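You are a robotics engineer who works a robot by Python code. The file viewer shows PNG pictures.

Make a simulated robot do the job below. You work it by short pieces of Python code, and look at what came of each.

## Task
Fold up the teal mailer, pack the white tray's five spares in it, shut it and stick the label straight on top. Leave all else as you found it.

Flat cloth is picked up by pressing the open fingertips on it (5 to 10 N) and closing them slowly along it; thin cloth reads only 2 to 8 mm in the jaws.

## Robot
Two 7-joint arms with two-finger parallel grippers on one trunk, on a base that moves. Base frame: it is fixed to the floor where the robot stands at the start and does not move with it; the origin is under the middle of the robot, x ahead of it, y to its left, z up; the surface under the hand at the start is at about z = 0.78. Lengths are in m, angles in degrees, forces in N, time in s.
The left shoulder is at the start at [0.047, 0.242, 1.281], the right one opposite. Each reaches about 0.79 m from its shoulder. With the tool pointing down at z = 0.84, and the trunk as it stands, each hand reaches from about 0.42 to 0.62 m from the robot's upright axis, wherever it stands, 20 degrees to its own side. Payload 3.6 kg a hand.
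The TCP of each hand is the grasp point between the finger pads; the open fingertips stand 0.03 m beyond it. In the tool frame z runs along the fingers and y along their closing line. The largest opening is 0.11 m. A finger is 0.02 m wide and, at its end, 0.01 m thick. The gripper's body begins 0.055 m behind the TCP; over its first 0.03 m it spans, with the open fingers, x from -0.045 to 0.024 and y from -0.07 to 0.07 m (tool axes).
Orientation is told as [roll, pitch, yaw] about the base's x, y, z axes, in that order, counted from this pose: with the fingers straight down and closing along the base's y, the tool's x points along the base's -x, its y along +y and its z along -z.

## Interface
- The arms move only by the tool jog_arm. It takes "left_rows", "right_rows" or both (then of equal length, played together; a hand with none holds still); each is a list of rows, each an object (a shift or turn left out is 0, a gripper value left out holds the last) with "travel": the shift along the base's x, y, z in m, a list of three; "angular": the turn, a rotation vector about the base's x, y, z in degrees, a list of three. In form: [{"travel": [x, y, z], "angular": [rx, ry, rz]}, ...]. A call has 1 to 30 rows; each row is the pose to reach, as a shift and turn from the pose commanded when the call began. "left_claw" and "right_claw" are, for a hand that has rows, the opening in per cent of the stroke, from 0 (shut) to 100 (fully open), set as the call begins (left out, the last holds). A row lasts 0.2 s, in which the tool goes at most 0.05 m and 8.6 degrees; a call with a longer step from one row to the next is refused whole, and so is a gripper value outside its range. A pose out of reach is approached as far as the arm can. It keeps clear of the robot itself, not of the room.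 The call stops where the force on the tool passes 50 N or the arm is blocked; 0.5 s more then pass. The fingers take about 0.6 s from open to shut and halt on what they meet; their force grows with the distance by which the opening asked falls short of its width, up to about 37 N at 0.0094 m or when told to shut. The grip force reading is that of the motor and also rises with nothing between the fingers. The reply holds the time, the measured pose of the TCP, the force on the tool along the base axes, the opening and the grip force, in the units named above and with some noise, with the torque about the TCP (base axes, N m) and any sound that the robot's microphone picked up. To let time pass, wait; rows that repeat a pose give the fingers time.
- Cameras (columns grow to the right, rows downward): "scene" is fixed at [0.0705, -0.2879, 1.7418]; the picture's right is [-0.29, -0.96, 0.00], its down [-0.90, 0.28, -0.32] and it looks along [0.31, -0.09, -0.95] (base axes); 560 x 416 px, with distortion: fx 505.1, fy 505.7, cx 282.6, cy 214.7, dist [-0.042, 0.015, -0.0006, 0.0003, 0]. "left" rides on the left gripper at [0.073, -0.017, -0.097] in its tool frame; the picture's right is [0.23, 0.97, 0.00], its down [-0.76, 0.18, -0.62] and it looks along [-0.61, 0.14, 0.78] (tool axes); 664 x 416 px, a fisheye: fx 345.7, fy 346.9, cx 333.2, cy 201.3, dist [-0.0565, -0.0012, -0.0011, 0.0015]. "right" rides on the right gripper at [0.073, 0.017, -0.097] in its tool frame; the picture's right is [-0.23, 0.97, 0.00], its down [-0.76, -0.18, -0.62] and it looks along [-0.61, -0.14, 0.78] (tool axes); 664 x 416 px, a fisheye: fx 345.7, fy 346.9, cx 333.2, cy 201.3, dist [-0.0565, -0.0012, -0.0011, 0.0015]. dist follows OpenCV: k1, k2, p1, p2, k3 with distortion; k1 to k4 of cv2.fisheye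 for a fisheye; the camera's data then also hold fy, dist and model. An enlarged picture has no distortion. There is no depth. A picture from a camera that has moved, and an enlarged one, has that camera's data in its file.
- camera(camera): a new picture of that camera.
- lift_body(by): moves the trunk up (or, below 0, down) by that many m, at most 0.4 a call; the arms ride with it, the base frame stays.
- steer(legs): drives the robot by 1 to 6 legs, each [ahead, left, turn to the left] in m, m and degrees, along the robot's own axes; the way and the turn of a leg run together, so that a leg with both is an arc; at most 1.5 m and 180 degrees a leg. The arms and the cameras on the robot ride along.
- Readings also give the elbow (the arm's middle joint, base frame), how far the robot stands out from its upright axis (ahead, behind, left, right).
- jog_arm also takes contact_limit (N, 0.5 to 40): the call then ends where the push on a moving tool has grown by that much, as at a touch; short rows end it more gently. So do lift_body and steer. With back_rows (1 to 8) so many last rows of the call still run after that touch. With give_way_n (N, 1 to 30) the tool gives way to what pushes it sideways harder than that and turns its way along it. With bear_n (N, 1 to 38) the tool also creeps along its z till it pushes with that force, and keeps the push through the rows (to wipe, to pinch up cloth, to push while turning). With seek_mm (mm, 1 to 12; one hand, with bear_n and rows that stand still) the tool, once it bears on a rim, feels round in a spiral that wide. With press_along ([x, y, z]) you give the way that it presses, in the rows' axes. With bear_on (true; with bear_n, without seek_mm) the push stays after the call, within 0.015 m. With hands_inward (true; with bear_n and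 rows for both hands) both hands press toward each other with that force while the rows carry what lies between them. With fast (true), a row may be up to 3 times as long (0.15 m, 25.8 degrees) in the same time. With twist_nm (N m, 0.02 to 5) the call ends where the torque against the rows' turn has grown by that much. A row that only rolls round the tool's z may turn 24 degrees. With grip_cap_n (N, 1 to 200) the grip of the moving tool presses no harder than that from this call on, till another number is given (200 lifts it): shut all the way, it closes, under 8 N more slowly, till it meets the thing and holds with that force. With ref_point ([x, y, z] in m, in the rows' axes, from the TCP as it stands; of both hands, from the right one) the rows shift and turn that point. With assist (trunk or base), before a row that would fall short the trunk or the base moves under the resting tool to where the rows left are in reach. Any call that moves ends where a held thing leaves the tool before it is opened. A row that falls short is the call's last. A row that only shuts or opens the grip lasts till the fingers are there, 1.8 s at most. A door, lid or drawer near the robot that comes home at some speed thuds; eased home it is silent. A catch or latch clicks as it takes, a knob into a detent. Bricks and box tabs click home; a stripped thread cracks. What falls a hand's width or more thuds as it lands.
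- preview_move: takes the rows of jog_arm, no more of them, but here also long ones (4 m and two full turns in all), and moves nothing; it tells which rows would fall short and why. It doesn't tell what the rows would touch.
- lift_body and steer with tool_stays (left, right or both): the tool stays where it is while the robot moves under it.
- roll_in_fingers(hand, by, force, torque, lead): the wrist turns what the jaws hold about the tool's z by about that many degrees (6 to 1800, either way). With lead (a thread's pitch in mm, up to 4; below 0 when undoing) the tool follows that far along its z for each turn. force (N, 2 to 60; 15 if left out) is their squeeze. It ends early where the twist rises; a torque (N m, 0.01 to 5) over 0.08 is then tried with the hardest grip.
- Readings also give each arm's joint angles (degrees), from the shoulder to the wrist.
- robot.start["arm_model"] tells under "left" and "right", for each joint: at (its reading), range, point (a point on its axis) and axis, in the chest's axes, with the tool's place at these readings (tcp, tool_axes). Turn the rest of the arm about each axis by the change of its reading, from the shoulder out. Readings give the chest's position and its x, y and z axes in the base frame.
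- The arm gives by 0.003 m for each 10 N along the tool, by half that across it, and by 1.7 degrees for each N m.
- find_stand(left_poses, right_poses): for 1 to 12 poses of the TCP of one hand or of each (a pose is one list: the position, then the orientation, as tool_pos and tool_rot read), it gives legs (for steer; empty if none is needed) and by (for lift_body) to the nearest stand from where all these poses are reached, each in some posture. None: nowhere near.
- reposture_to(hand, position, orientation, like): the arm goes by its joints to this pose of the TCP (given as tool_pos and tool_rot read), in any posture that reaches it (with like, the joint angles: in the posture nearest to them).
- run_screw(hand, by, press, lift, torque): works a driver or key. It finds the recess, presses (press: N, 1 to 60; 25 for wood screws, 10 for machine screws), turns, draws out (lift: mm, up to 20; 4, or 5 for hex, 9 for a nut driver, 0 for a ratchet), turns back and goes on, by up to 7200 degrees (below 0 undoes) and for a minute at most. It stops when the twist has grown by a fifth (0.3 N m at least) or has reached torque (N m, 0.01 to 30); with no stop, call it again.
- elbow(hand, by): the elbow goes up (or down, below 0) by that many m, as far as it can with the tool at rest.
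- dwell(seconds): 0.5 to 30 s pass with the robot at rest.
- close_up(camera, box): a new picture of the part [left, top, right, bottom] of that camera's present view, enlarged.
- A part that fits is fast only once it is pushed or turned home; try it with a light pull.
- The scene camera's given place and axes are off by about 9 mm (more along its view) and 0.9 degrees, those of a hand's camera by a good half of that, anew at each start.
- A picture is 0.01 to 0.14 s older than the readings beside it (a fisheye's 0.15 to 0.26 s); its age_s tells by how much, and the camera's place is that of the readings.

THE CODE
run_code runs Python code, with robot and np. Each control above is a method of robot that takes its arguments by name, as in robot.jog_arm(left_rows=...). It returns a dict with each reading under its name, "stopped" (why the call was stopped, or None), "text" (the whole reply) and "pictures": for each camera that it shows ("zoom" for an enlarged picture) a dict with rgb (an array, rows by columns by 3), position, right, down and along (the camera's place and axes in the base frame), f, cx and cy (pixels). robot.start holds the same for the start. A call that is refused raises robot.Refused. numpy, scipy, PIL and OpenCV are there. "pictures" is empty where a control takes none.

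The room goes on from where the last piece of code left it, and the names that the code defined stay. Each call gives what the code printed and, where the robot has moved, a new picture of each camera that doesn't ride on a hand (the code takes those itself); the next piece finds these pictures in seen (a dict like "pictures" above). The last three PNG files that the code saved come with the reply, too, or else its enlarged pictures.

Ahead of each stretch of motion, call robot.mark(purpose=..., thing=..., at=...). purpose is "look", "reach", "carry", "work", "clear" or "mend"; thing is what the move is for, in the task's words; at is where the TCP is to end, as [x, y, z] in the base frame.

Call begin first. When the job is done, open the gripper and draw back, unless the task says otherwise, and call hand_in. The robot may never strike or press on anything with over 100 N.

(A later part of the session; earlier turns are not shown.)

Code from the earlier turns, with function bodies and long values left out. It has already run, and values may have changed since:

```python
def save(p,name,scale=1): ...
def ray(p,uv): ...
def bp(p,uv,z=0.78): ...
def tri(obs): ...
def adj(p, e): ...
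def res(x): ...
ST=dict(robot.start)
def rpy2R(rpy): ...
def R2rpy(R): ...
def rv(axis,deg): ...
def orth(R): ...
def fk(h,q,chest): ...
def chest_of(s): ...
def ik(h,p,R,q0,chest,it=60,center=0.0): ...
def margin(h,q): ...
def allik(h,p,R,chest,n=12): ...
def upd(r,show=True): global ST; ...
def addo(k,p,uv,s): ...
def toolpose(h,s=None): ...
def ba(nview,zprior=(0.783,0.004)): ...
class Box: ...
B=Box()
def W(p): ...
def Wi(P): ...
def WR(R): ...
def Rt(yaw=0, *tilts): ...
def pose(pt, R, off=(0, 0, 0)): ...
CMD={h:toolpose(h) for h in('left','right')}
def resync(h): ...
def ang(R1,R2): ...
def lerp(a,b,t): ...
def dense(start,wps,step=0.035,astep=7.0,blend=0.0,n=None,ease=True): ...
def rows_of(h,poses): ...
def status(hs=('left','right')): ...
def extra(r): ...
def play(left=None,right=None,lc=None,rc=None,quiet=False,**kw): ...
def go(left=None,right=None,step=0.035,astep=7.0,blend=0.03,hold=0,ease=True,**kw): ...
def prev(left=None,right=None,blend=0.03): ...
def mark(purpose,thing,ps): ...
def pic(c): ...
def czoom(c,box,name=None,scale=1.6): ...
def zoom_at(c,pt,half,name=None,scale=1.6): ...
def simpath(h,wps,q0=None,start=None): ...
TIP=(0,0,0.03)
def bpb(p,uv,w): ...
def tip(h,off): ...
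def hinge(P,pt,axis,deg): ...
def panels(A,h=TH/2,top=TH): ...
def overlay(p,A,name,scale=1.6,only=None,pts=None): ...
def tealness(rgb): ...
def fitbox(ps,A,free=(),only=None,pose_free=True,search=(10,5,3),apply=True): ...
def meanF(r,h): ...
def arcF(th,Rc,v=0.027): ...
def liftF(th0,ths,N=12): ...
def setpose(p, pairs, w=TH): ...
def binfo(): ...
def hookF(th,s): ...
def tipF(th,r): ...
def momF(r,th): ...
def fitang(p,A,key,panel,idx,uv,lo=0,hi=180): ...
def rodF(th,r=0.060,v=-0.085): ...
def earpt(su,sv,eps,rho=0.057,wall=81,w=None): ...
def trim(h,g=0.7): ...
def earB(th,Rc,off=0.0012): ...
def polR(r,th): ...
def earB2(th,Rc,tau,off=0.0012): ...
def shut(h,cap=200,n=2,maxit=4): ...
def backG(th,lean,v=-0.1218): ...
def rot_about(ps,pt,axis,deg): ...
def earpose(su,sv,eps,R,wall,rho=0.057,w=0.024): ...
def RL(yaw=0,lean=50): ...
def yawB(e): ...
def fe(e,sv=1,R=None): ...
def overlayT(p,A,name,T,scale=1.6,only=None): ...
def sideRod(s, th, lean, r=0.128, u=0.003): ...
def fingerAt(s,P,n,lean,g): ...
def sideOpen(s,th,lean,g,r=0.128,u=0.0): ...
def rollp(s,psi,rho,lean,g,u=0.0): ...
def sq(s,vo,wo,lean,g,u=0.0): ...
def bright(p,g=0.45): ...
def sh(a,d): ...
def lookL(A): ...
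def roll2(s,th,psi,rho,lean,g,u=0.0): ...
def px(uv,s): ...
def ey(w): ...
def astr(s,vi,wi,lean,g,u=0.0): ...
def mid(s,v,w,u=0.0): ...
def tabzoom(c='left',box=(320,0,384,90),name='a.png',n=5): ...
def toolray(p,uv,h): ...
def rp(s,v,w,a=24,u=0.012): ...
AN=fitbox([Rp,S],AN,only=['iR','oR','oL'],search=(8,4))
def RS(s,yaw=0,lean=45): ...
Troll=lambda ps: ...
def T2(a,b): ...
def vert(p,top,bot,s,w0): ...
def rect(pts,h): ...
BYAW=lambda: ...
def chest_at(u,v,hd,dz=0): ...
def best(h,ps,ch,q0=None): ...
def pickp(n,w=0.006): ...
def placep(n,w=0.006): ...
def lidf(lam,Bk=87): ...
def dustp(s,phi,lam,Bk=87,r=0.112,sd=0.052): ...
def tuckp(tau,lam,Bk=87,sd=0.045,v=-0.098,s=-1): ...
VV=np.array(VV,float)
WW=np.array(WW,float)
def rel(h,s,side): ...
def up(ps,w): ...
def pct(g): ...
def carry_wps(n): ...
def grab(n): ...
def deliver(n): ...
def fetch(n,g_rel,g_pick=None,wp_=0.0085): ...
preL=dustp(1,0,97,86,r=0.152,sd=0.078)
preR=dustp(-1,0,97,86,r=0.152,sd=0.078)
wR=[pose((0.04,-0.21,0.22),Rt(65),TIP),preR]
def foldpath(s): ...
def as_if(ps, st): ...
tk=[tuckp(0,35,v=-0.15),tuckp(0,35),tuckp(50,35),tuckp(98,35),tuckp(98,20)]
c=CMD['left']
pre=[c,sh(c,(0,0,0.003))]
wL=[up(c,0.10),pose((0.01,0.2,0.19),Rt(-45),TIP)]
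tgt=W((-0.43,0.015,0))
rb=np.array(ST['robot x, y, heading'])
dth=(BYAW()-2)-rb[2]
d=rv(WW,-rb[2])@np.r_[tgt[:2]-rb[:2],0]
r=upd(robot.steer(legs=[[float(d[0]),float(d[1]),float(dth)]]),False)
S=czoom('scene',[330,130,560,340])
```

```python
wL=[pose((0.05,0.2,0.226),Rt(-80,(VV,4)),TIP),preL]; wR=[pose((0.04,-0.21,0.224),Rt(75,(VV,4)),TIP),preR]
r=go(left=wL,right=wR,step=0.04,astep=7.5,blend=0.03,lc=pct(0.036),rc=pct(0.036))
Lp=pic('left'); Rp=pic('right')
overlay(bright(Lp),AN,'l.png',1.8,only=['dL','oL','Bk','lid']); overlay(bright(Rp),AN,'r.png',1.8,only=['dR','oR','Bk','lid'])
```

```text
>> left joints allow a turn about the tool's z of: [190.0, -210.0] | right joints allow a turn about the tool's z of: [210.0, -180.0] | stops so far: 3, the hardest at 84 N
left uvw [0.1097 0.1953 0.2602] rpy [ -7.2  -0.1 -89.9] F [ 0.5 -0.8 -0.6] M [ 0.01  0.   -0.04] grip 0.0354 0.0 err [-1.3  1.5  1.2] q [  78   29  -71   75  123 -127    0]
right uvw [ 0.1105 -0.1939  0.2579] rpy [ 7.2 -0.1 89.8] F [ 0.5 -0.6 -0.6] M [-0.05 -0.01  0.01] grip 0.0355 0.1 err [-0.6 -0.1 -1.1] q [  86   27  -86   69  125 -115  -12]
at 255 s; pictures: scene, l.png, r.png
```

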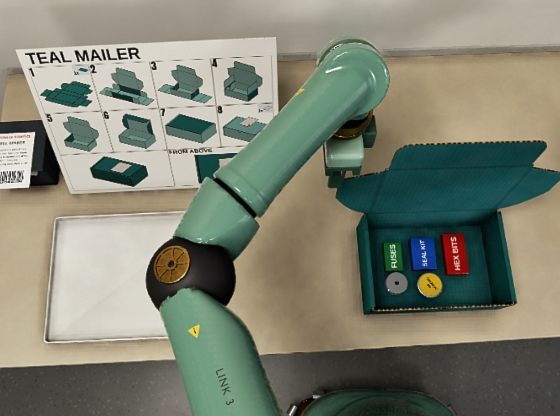

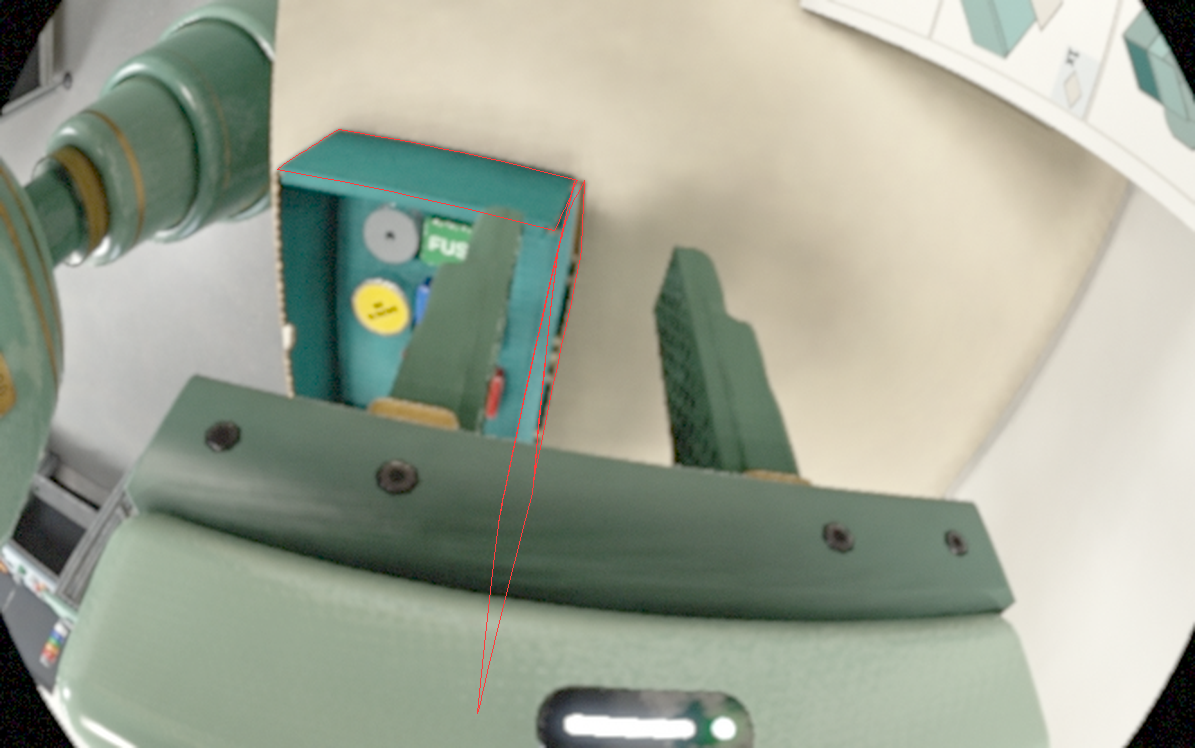

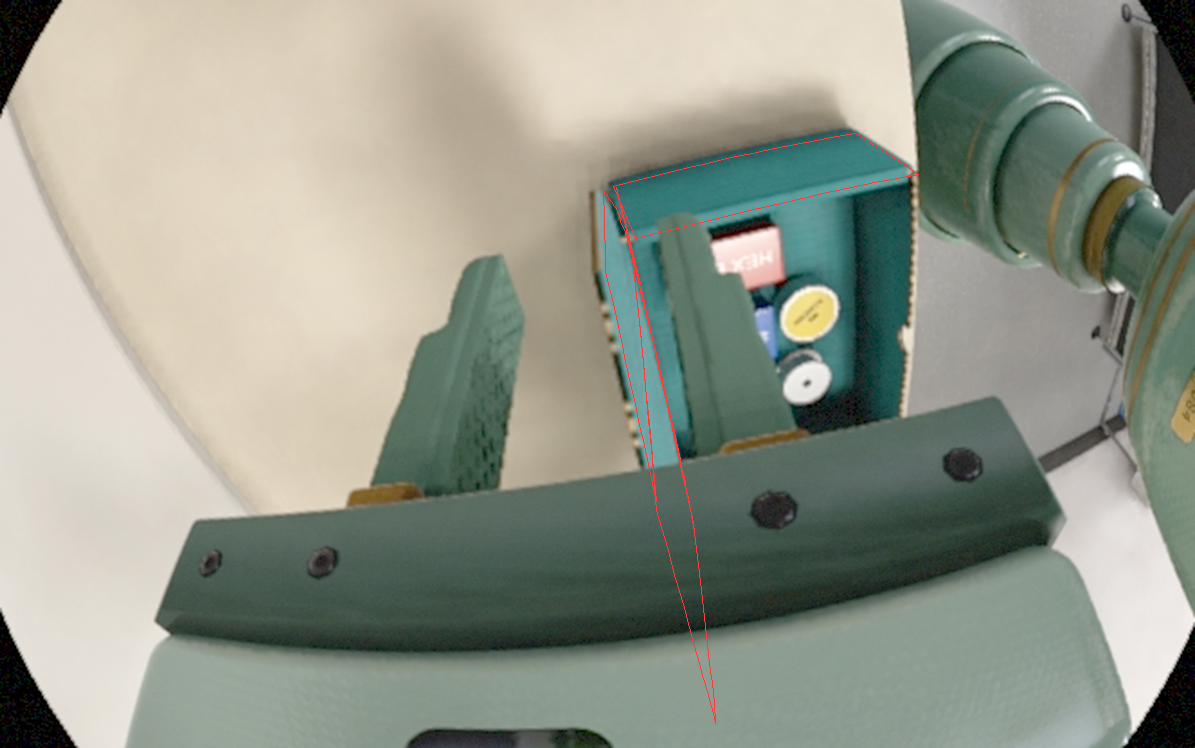

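```python
B.R=B.R@rv(WW,0.25)
gL,gR=dustp(1,0,96.6,86),dustp(-1,0,96.6,86)
mark('reach','teal mailer dust flaps',gL)
r=go(left=[gL],right=[gR],step=0.018)
r=play(left=[gL]*2,right=[gR]*2,lc=0,rc=0,grip_cap_n=200)
for i in range(3):
    if min(ST['left_grasp_force'],ST['right_grasp_force'])>28: break
    r=play(left=[gL],right=[gR])
Lp=pic('left'); Rp=pic('right'); save(bright(Lp),'l.png',1.3); save(bright(Rp),'r.png',1.3)
```

```text
>> left joints allow a turn about the tool's z of: [190.0, -210.0] | right joints allow a turn about the tool's z of: [210.0, -170.0] | stops so far: 3, the hardest at 84 N
left uvw [0.1053 0.1681 0.2194] rpy [ -6.7   0.1 -90.1] F [ 0.2 -0.5  0.1] M [-0.02  0.    0.03] grip 0.0354 0.1 err [0.1 0.3 0. ] q [  72   26  -69   74  115 -123   -1]
right uvw [ 0.1044 -0.1671  0.2169] rpy [ 6.8  0.1 90. ] F [-0.  -0.3  0.7] M [-0.02 -0.03 -0.01] grip 0.0355 0.1 err [-0.8  0.7 -2.5] q [  82   24  -86   68  120 -110  -13]
  >> left joints allow a turn about the tool's z of: [190.0, -210.0] | right joints allow a turn about the tool's z of: [210.0, -170.0] | stops so far: 3, the hardest at 84 N
left uvw [0.1064 0.1677 0.2197] rpy [ -6.6   0.1 -90.1] F [ 0.3 -1.1  0.8] M [-0.01 -0.11 -0.03] grip 0.002 37.3 err [ 1.2 -0.1  0.3] q [  72   26  -69   74  115 -123   -1]
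right uvw [ 0.1048 -0.1675  0.217 ] rpy [ 6.8  0.1 89.9] F [0.4 0.  0.4] M [ 0.02 -0.06 -0.03] grip 0.0022 37.0 err [-0.4  0.3 -2.4] q [  82   24  -86   68  120 -110  -13]
at 257 s; pictures: scene, l.png, r.png
```

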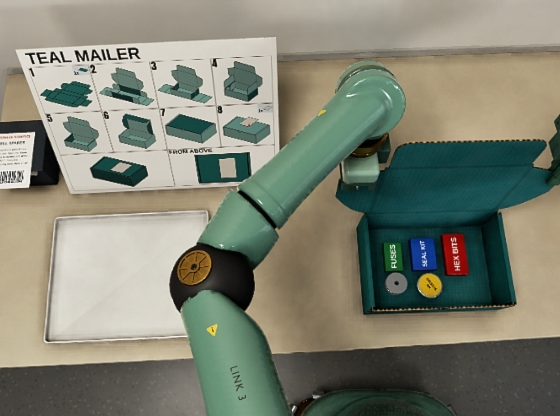

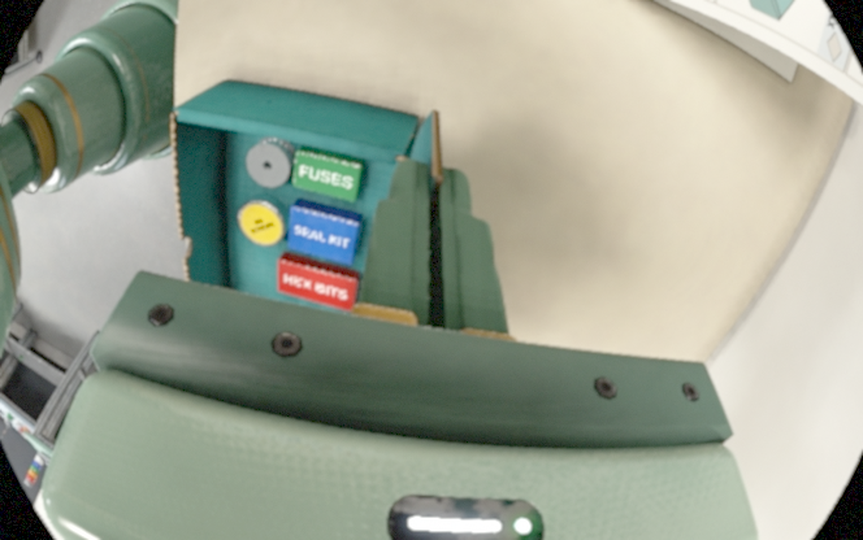

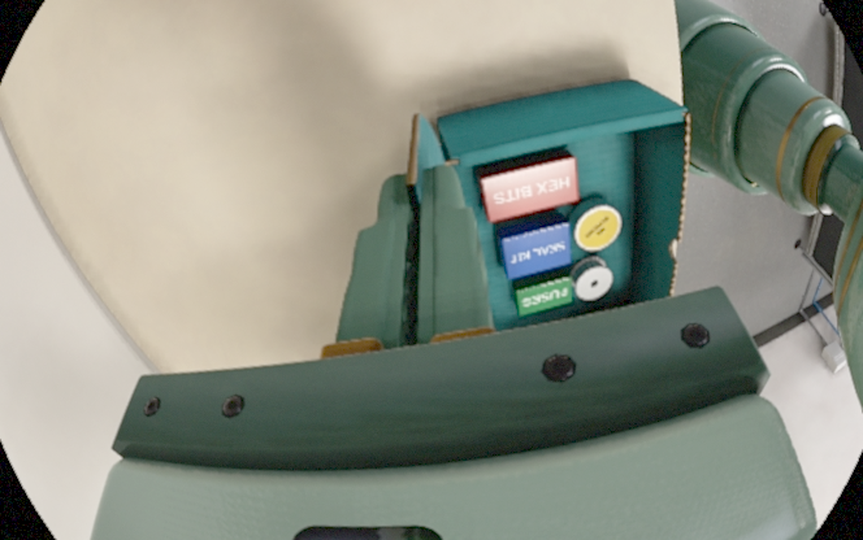

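```python
RT={1:0.112,-1:0.1105}
fs=np.r_[3,np.linspace(10,94,12),97]
rows={s:[dustp(s,f,96.6-3.6*f/97,86+1.0*f/97,r=RT[s]) for f in fs] for s in(1,-1)}
mark('work','teal mailer dust flaps',rows[1][-1])
r=play(left=rows[1],right=rows[-1])
AN.update(dL=97,dR=97,Bk=87,lid=0)
S=czoom('scene',[330,130,560,340]); overlay(bright(S,0.7),AN,'s.png',2,only=['lid','tuck','d','F','Bk','o'])
Lp=pic('left'); Rp=pic('right')
overlay(bright(Lp),AN,'l.png',1.6,only=['dL','oL','Bk','lid']); overlay(bright(Rp),AN,'r.png',1.6,only=['dR','oR','Bk','lid'])
```

```text
>> left joints allow a turn about the tool's z of: [300.0, -70.0] | right joints allow a turn about the tool's z of: [100.0, -300.0] | stops so far: 3, the hardest at 84 N
left uvw [0.045  0.1098 0.2225] rpy [0.5 3.1 6.7] F [ 0.9 -0.6  0.8] M [ 0.07 -0.15 -0.09] grip 0.002 36.9 err [ 1.6  0.3 -0.4] q [  81   27  -87   92  115 -107  108]
right uvw [ 0.0424 -0.1079  0.2227] rpy [-0.3  3.  -6.8] F [ 0.1 -0.1  3.5] M [-0.1  -0.07  0.13] grip 0.0022 37.1 err [-0.9  1.6  1.3] q [  92   25 -103   89  118  -93   96]
at 261 s; pictures: scene, s.png, l.png, r.png
```

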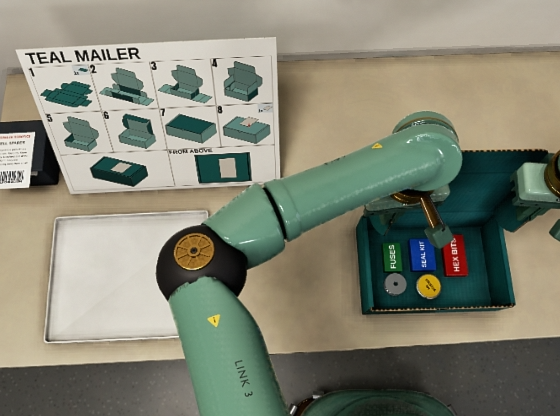

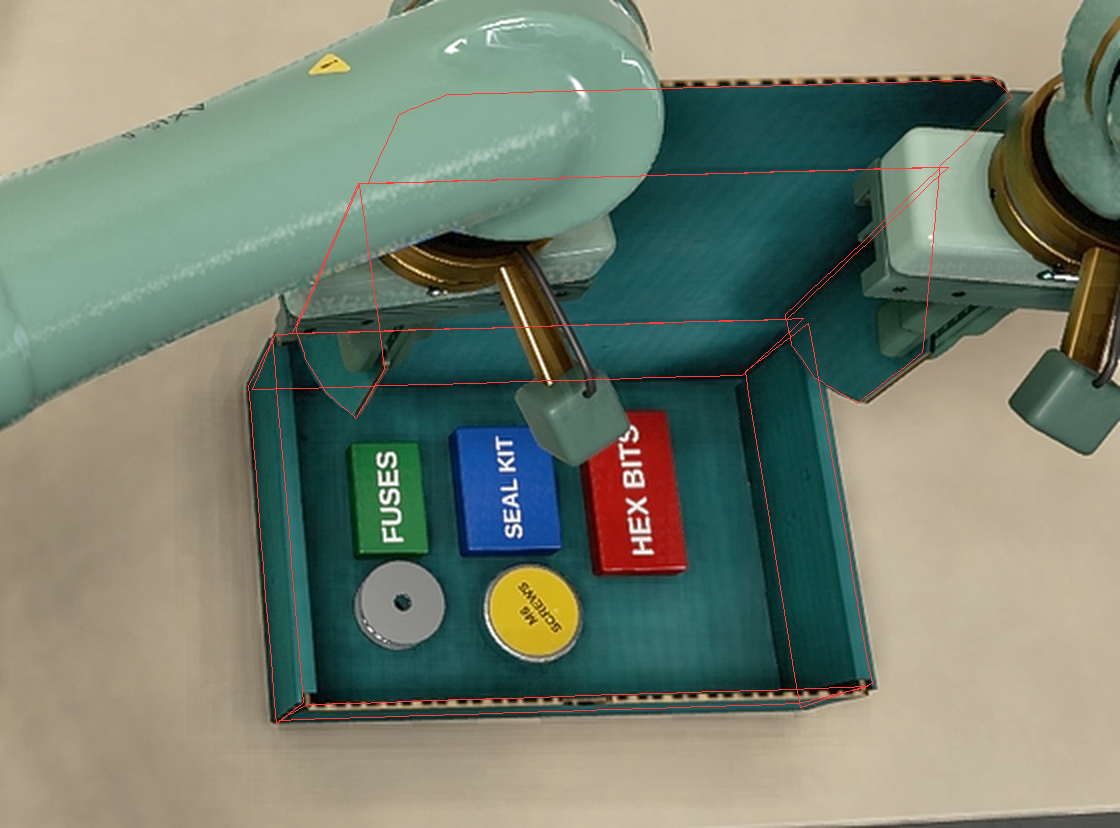

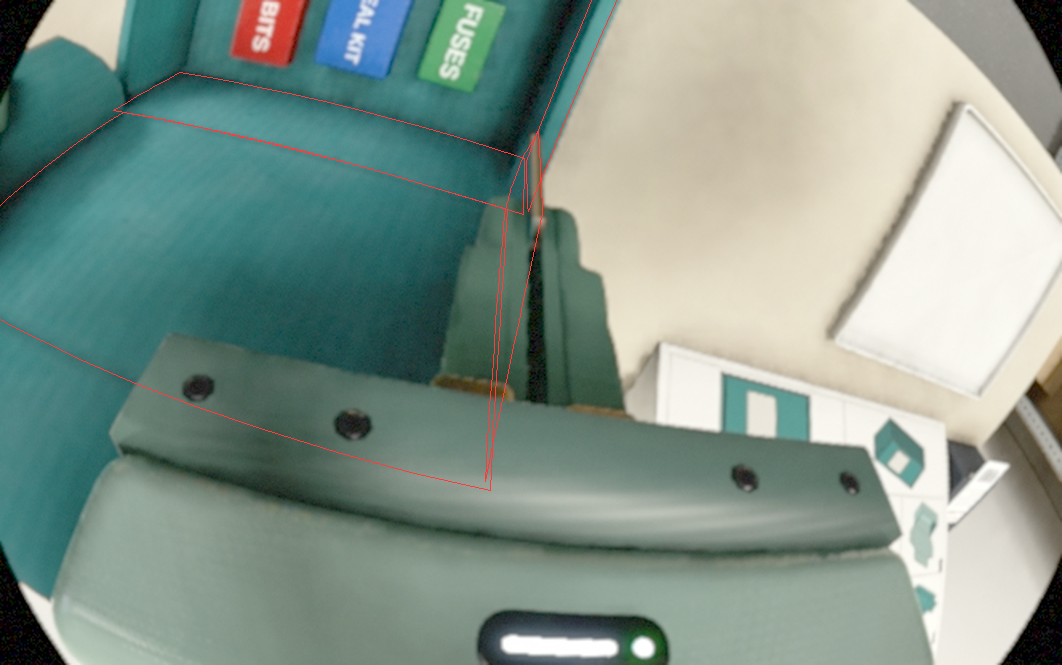

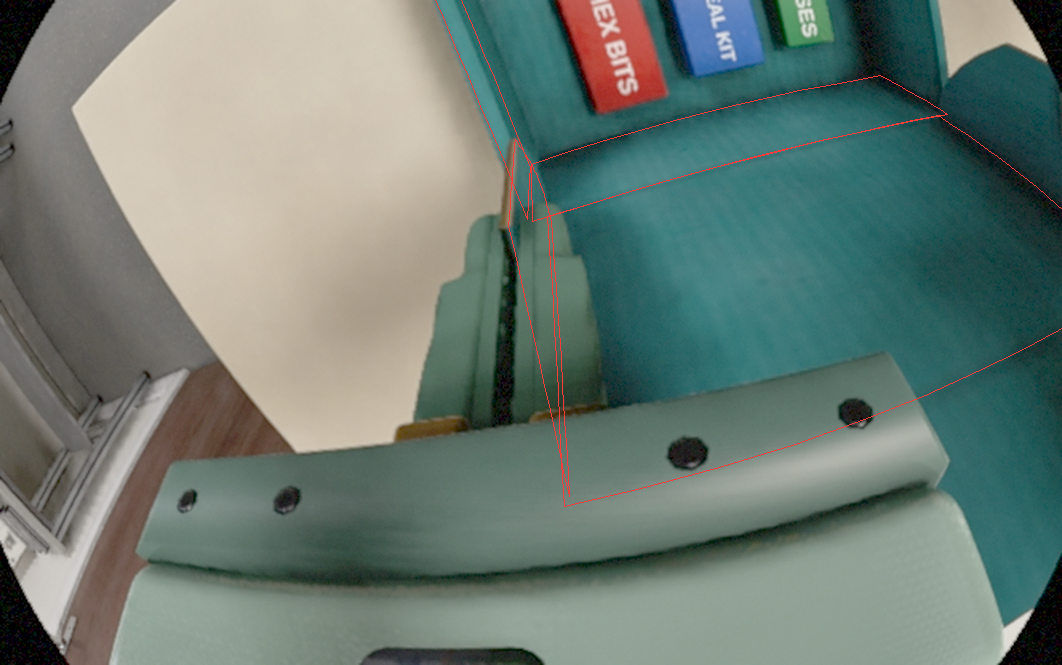

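```python
ls=np.r_[91,np.linspace(86,39,10),36]
rows={s:[dustp(s,96.5,l,min(89.5,87+(93-l)*0.2),r=RT[s]) for l in ls] for s in(1,-1)}
print(robot.preview_move(left_rows=rows_of('left',rows[1]),right_rows=rows_of('right',rows[-1]))['text'][:300])
mark('work','teal mailer lid',rows[1][-1])
r=play(left=rows[1],right=rows[-1])
AN.update(dL=96,dR=96,Bk=89.5,lid=180-89.5-36)
S=czoom('scene',[330,180,560,390]); overlay(bright(S,0.7),AN,'s.png',2,only=['lid','tuck','d','F','Bk','o'])
Lp=pic('left'); Rp=pic('right')
overlay(bright(Lp),AN,'l.png',1.6,only=['dL','oL','F']); overlay(bright(Rp),AN,'r.png',1.6,only=['dR','oR','F'])
```

```text
every row is in reach
  >> left joints allow a turn about the tool's z of: [360.0, -110.0] | right joints allow a turn about the tool's z of: [120.0, -360.0] | stops so far: 3, the hardest at 84 N
left uvw [-0.0603  0.1116  0.1202] rpy [ -8.6 -53.7  10.7] F [-0.8 -1.3 -1.8] M [ 0.23 -0.25 -0.02] grip 0.002 36.9 err [0.8 1.7 0. ] q [  52   31 -108  122   25 -118  152]
right uvw [-0.0602 -0.1067  0.1199] rpy [  8.7 -53.5 -10.7] F [1.9 2.3 4.8] M [-0.28  0.06  0.01] grip 0.0022 37.0 err [-0.3  3.2  0.6] q [  60   32 -115  122   23 -110  151]
at 264 s; pictures: scene, s.png, l.png, r.png
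```

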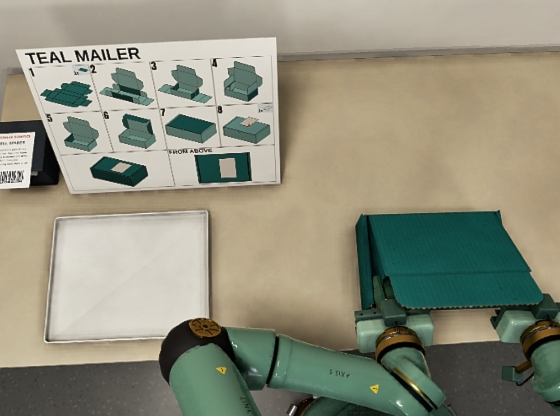

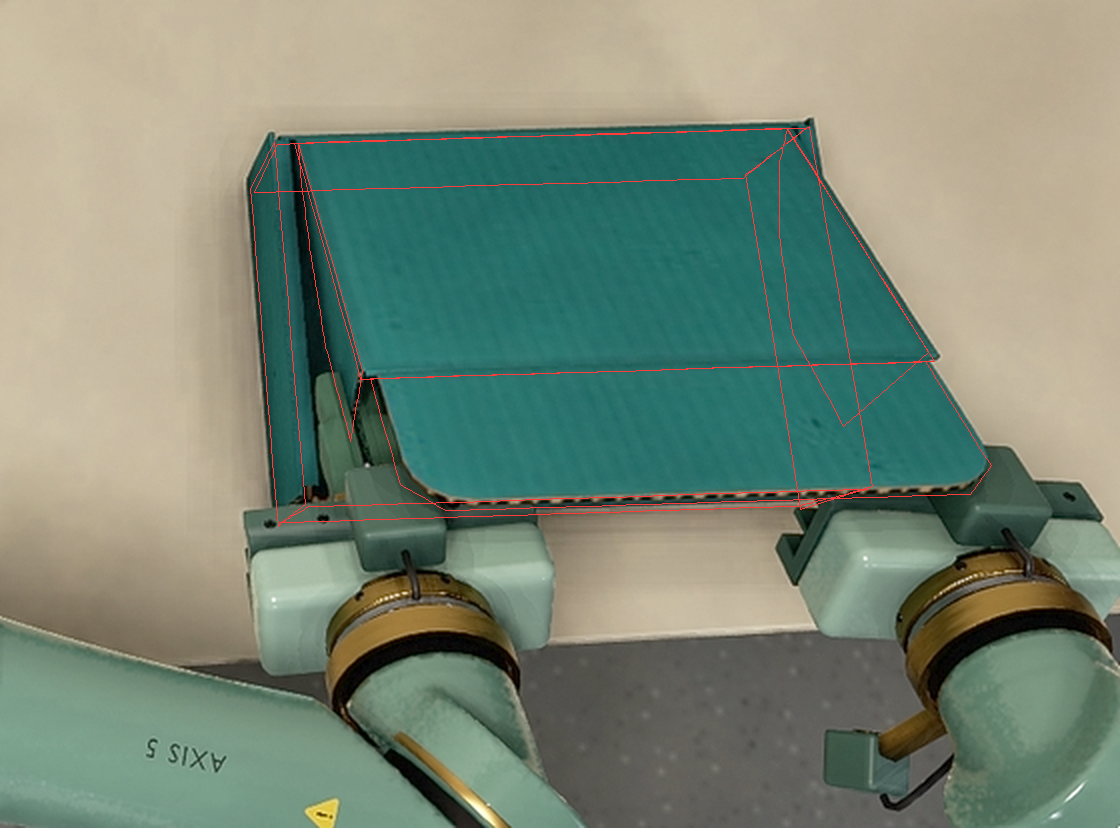

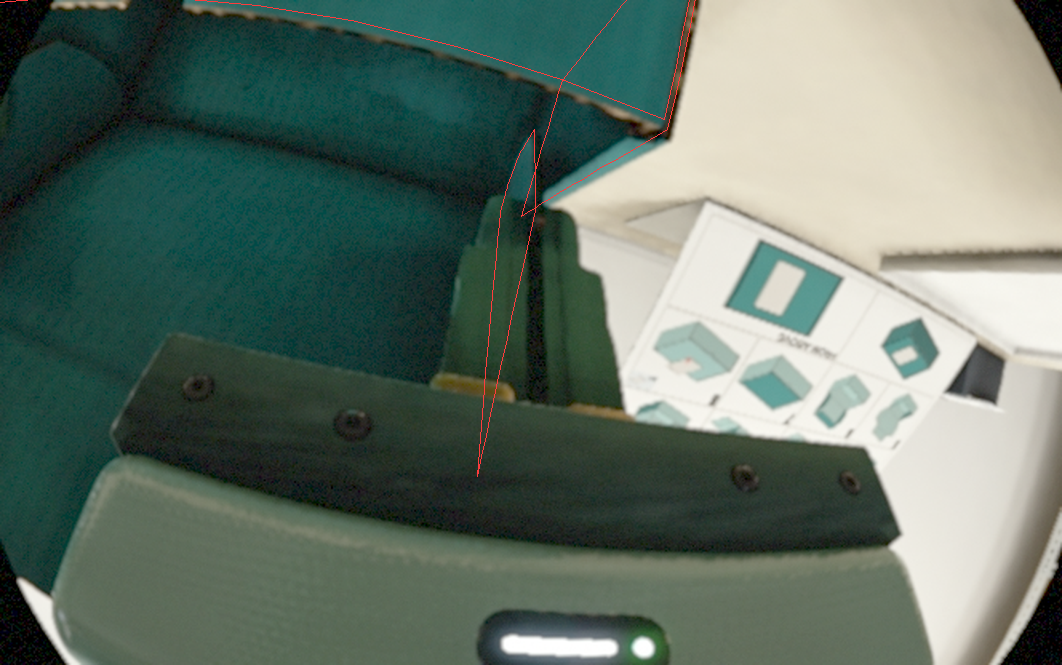

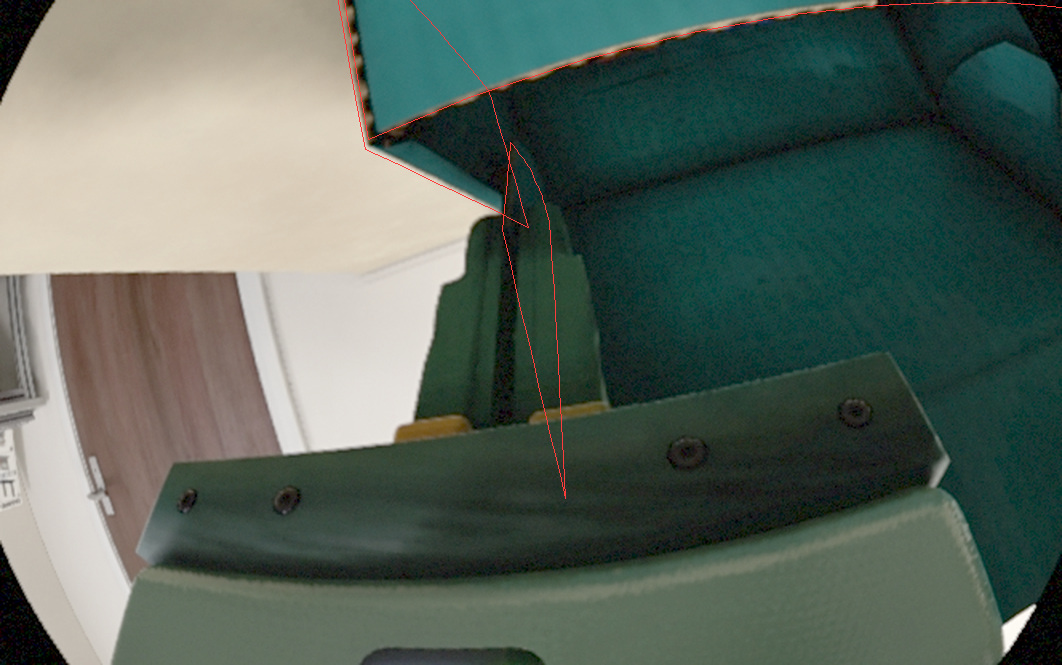

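```python
Z=czoom('left',[270,100,410,250]); save(bright(Z,0.6),'lz.png',1.5)
Sz=czoom('scene',[490,255,560,325]); save(bright(Sz,0.7),'b.png',2)
Sz2=czoom('scene',[350,200,420,325]); save(bright(Sz2,0.7),'c.png',2)
```

```text
at 264 s; pictures: lz.png, b.png, c.png
```

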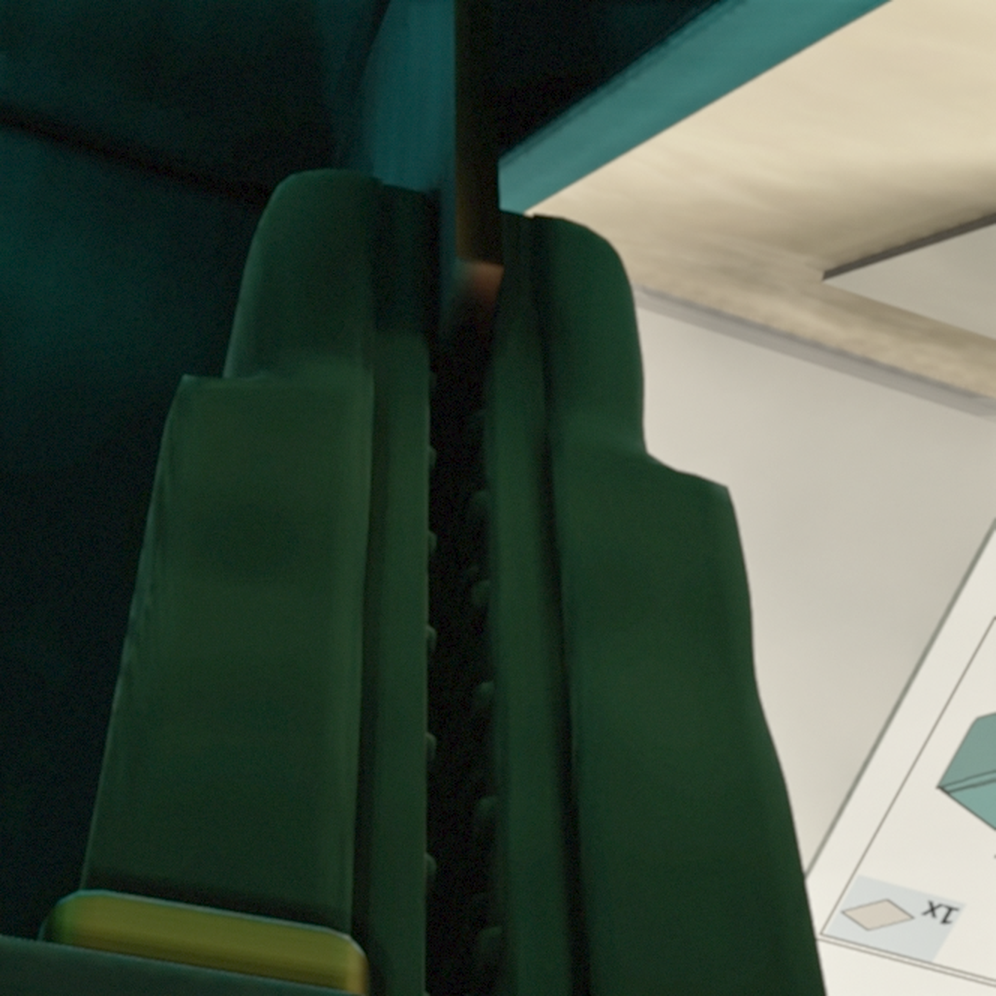

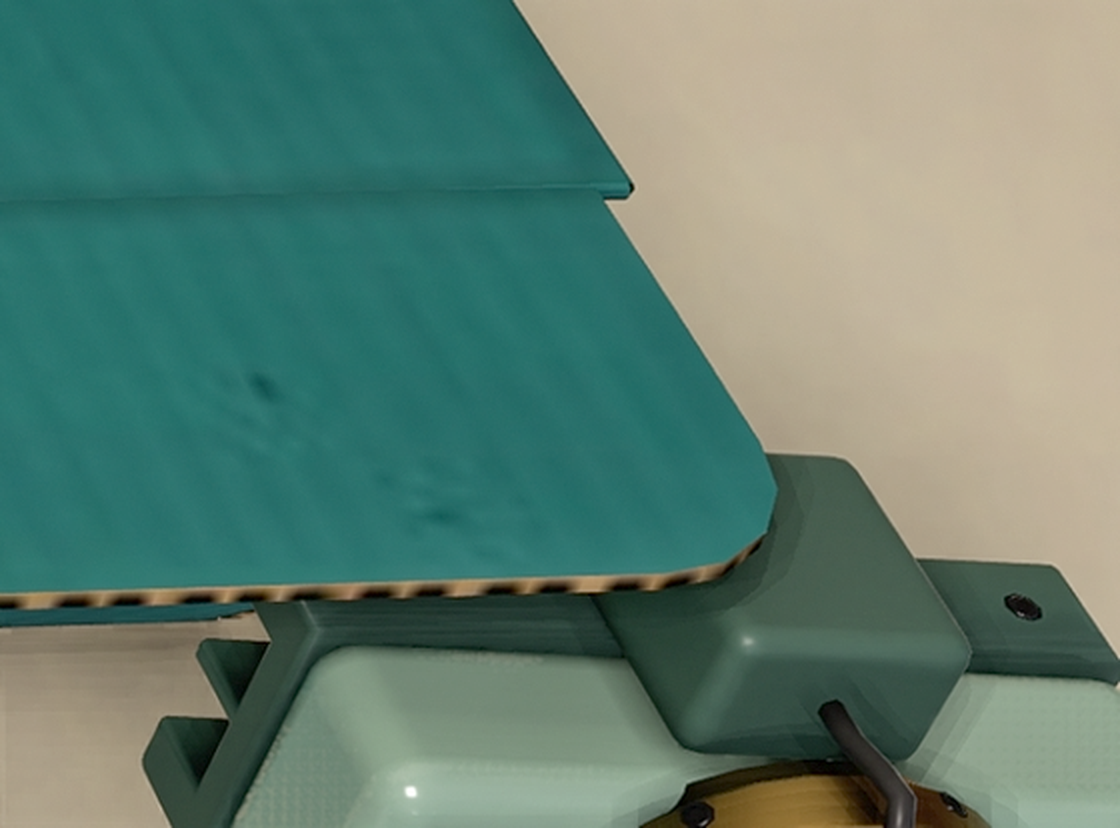

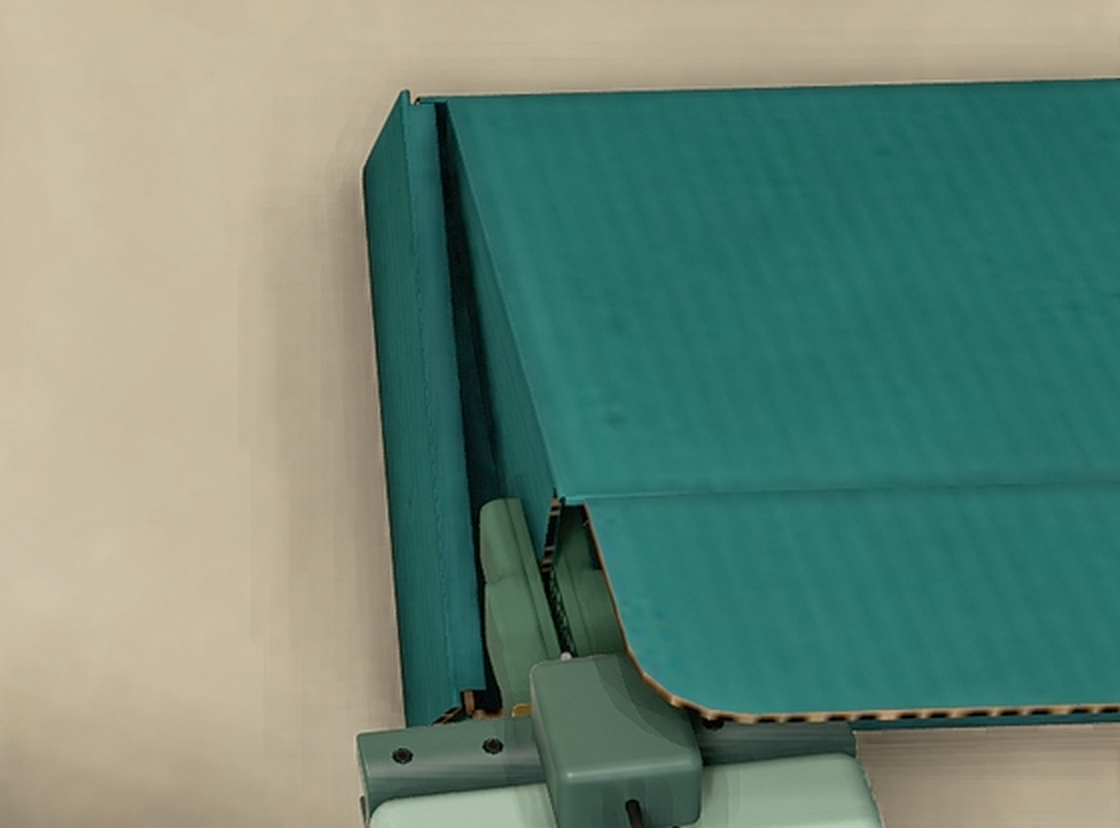

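```python
for n,uv in(('tip pad',(500,212)),('tip',(600,235)),('thin',(640,350)),('step in',(648,455)),('step out',(728,488)),('mid',(752,660)),('top',(826,995))):
    o,d=toolray(Z,px(uv,1.5),'left'); print(n,(o+d*(0.01-o[0])/d[0]).round(4))
def onlid(p,uv,lam,Bk,off=0.00135):
    H,e,n=lidf(lam,Bk); o=Wi(p['position']); d=B.R.T@ray(p,uv); t=((H-off*n-o)@n)/(d@n); X=o+t*d; return round((X-H)@e,4),round(X[1],4)
print('R',[onlid(Sz,px(q,2),36,90.5) for q in((630,190),(602,195),(755,440),(777,487),(768,530),(722,566),(650,574))])
print('L',[onlid(Sz2,px(q,2),36,90.5) for q in((447,101),(565,497),(590,503),(635,650),(680,700),(750,715))])
print('back-left base corner',bpb(Sz2,px((364,170),2),0.002).round(4),'outer wall top back',bpb(Sz2,px((404,91),2),0.079).round(4),'spine front inner',bpb(Sz2,px((484,689),2),0.0804).round(4),'spine back inner',bpb(Sz2,px((436,103),2),0.0804).round(4))
Sz3=czoom('scene',[470,195,520,245]); save(bright(Sz3,0.7),'b.png',2)
```

```text
tip pad [0.01   0.0019 0.028 ]
tip [0.01   0.0088 0.0278]
thin [0.01   0.0104 0.0134]
step in [0.01   0.01   0.0014]
step out [ 0.01    0.0146 -0.0004]
mid [ 0.01    0.0142 -0.0163]
top [ 0.01    0.0148 -0.0393]
R [(np.float64(0.1596), np.float64(-0.1169)), (np.float64(0.1605), np.float64(-0.1128)), (np.float64(0.2067), np.float64(-0.1125)), (np.float64(0.2151), np.float64(-0.1116)), (np.float64(0.2224), np.float64(-0.1071)), (np.float64(0.2282), np.float64(-0.0987)), (np.float64(0.2292), np.float64(-0.0892))]
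L [(np.float64(-0.0023), np.float64(0.115)), (np.float64(0.1578), np.float64(0.1135)), (np.float64(0.1601), np.float64(0.1081)), (np.float64(0.2083), np.float64(0.1076)), (np.float64(0.224), np.float64(0.101)), (np.float64(0.2291), np.float64(0.0867))]
back-left base corner [0.0893 0.1268 0.002 ] outer wall top back [0.0885 0.1267 0.079 ] spine front inner [-0.0758  0.1194  0.0804] spine back inner [0.0843 0.1185 0.0804]
at 264 s; pictures: b.png
```

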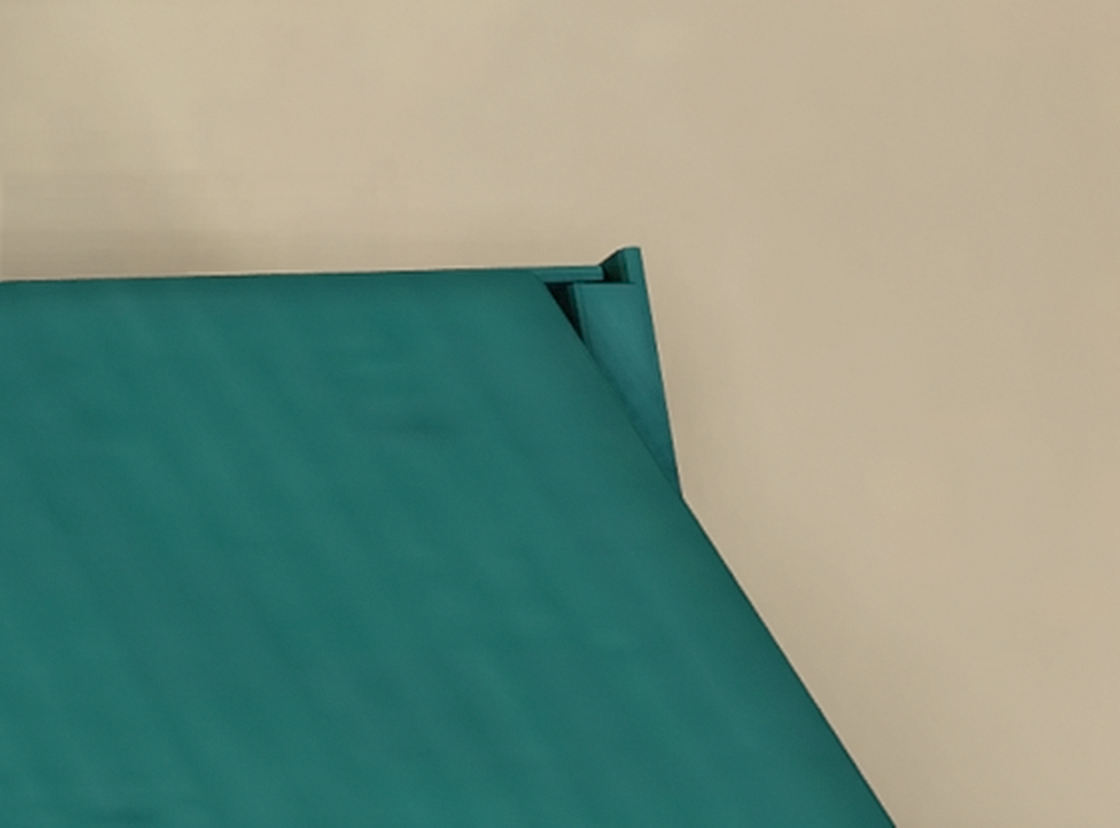

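```python
print(bpb(Sz3,px((640,248),2),0.079).round(4),bpb(Sz3,px((575,284),2),0.0804).round(4),'back wall outer top',bpb(Sz3,px((580,266),2),0.0785).round(4))
def setpose3(obs):
    M=np.array([m[:2] for _,m,_,_ in obs]); Q=np.array([bp(p,px(uv,s),B.o[2]+m[2])[:2] for p,m,uv,s in obs])
    m=M.mean(0); q=Q.mean(0); H=(M-m).T@(Q-q); a=np.arctan2(H[0,1]-H[1,0],H[0,0]+H[1,1])
    o0=B.o.copy(); y0=BYAW(); B.R=rv(WW,np.degrees(a)); B.o=np.r_[q-B.R[:2,:2]@m,B.o[2]]
    print('shift',((B.o-o0)@B.R*1000).round(1),'dyaw',round(BYAW()-y0,2),'res',((Q-(M@B.R[:2,:2].T+B.o[:2]))*1000).round(1).tolist())
setpose3([(Sz2,(0.0839,0.1282,0.079),(404,91),2),(Sz2,(-0.0795,0.1195,0.0804),(484,689),2),(Sz2,(0.0795,0.1195,0.0804),(436,103),2),(Sz3,(0.0839,-0.1282,0.079),(640,248),2),(Sz3,(0.0795,-0.1195,0.0804),(575,284),2)])
status()
for h in('left','right'):
    X=tip(h,TIP); H,e,n=lidf(36,91); R=B.R.T@toolpose(h)[1]; print(h,'r',round((X-H)@e,4),'s',round((X-H)@n,4),'lam',np.degrees(np.arctan2(-R[2,2],R[0,2])).round(1))
AN.update(Bk=91,lid=180-91-36)
Rp=pic('right'); Lp=pic('left')
Rz=czoom('right',[200,0,400,160]); overlay(bright(Rz),AN,'r.png',1.5,only=['dR','oR','F']); Lz=czoom('left',[280,0,480,160]); overlay(bright(Lz),AN,'l.png',1.5,only=['dL','oL','F'])
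```

```text
[ 0.0878 -0.1283  0.079 ] [ 0.0834 -0.1197  0.0804] back wall outer top [ 0.0861 -0.1215  0.0785]
shift [ 4.1 -0.5  0. ] dyaw -0.14 res [[-0.1, -0.8], [-0.6, 0.4], [0.3, -0.5], [0.3, 0.5], [0.2, 0.4]]
left uvw [-0.0647  0.112   0.1202] rpy [ -8.6 -53.7  10.9] F [-0.8 -1.3 -1.8] M [ 0.23 -0.25 -0.02] grip 0.002 36.9 err [0.8 1.7 0. ] q [  52   31 -108  122   25 -118  152]
right uvw [-0.0641 -0.1064  0.1199] rpy [  8.7 -53.5 -10.5] F [1.9 2.3 4.8] M [-0.28  0.05  0.01] grip 0.0022 37.0 err [-0.3  3.2  0.6] q [  60   32 -115  122   23 -110  151]
left r 0.1133 s 0.0525 lam 35.8
right r 0.1127 s 0.0525 lam 36.0
at 264 s; pictures: r.png, l.png
```

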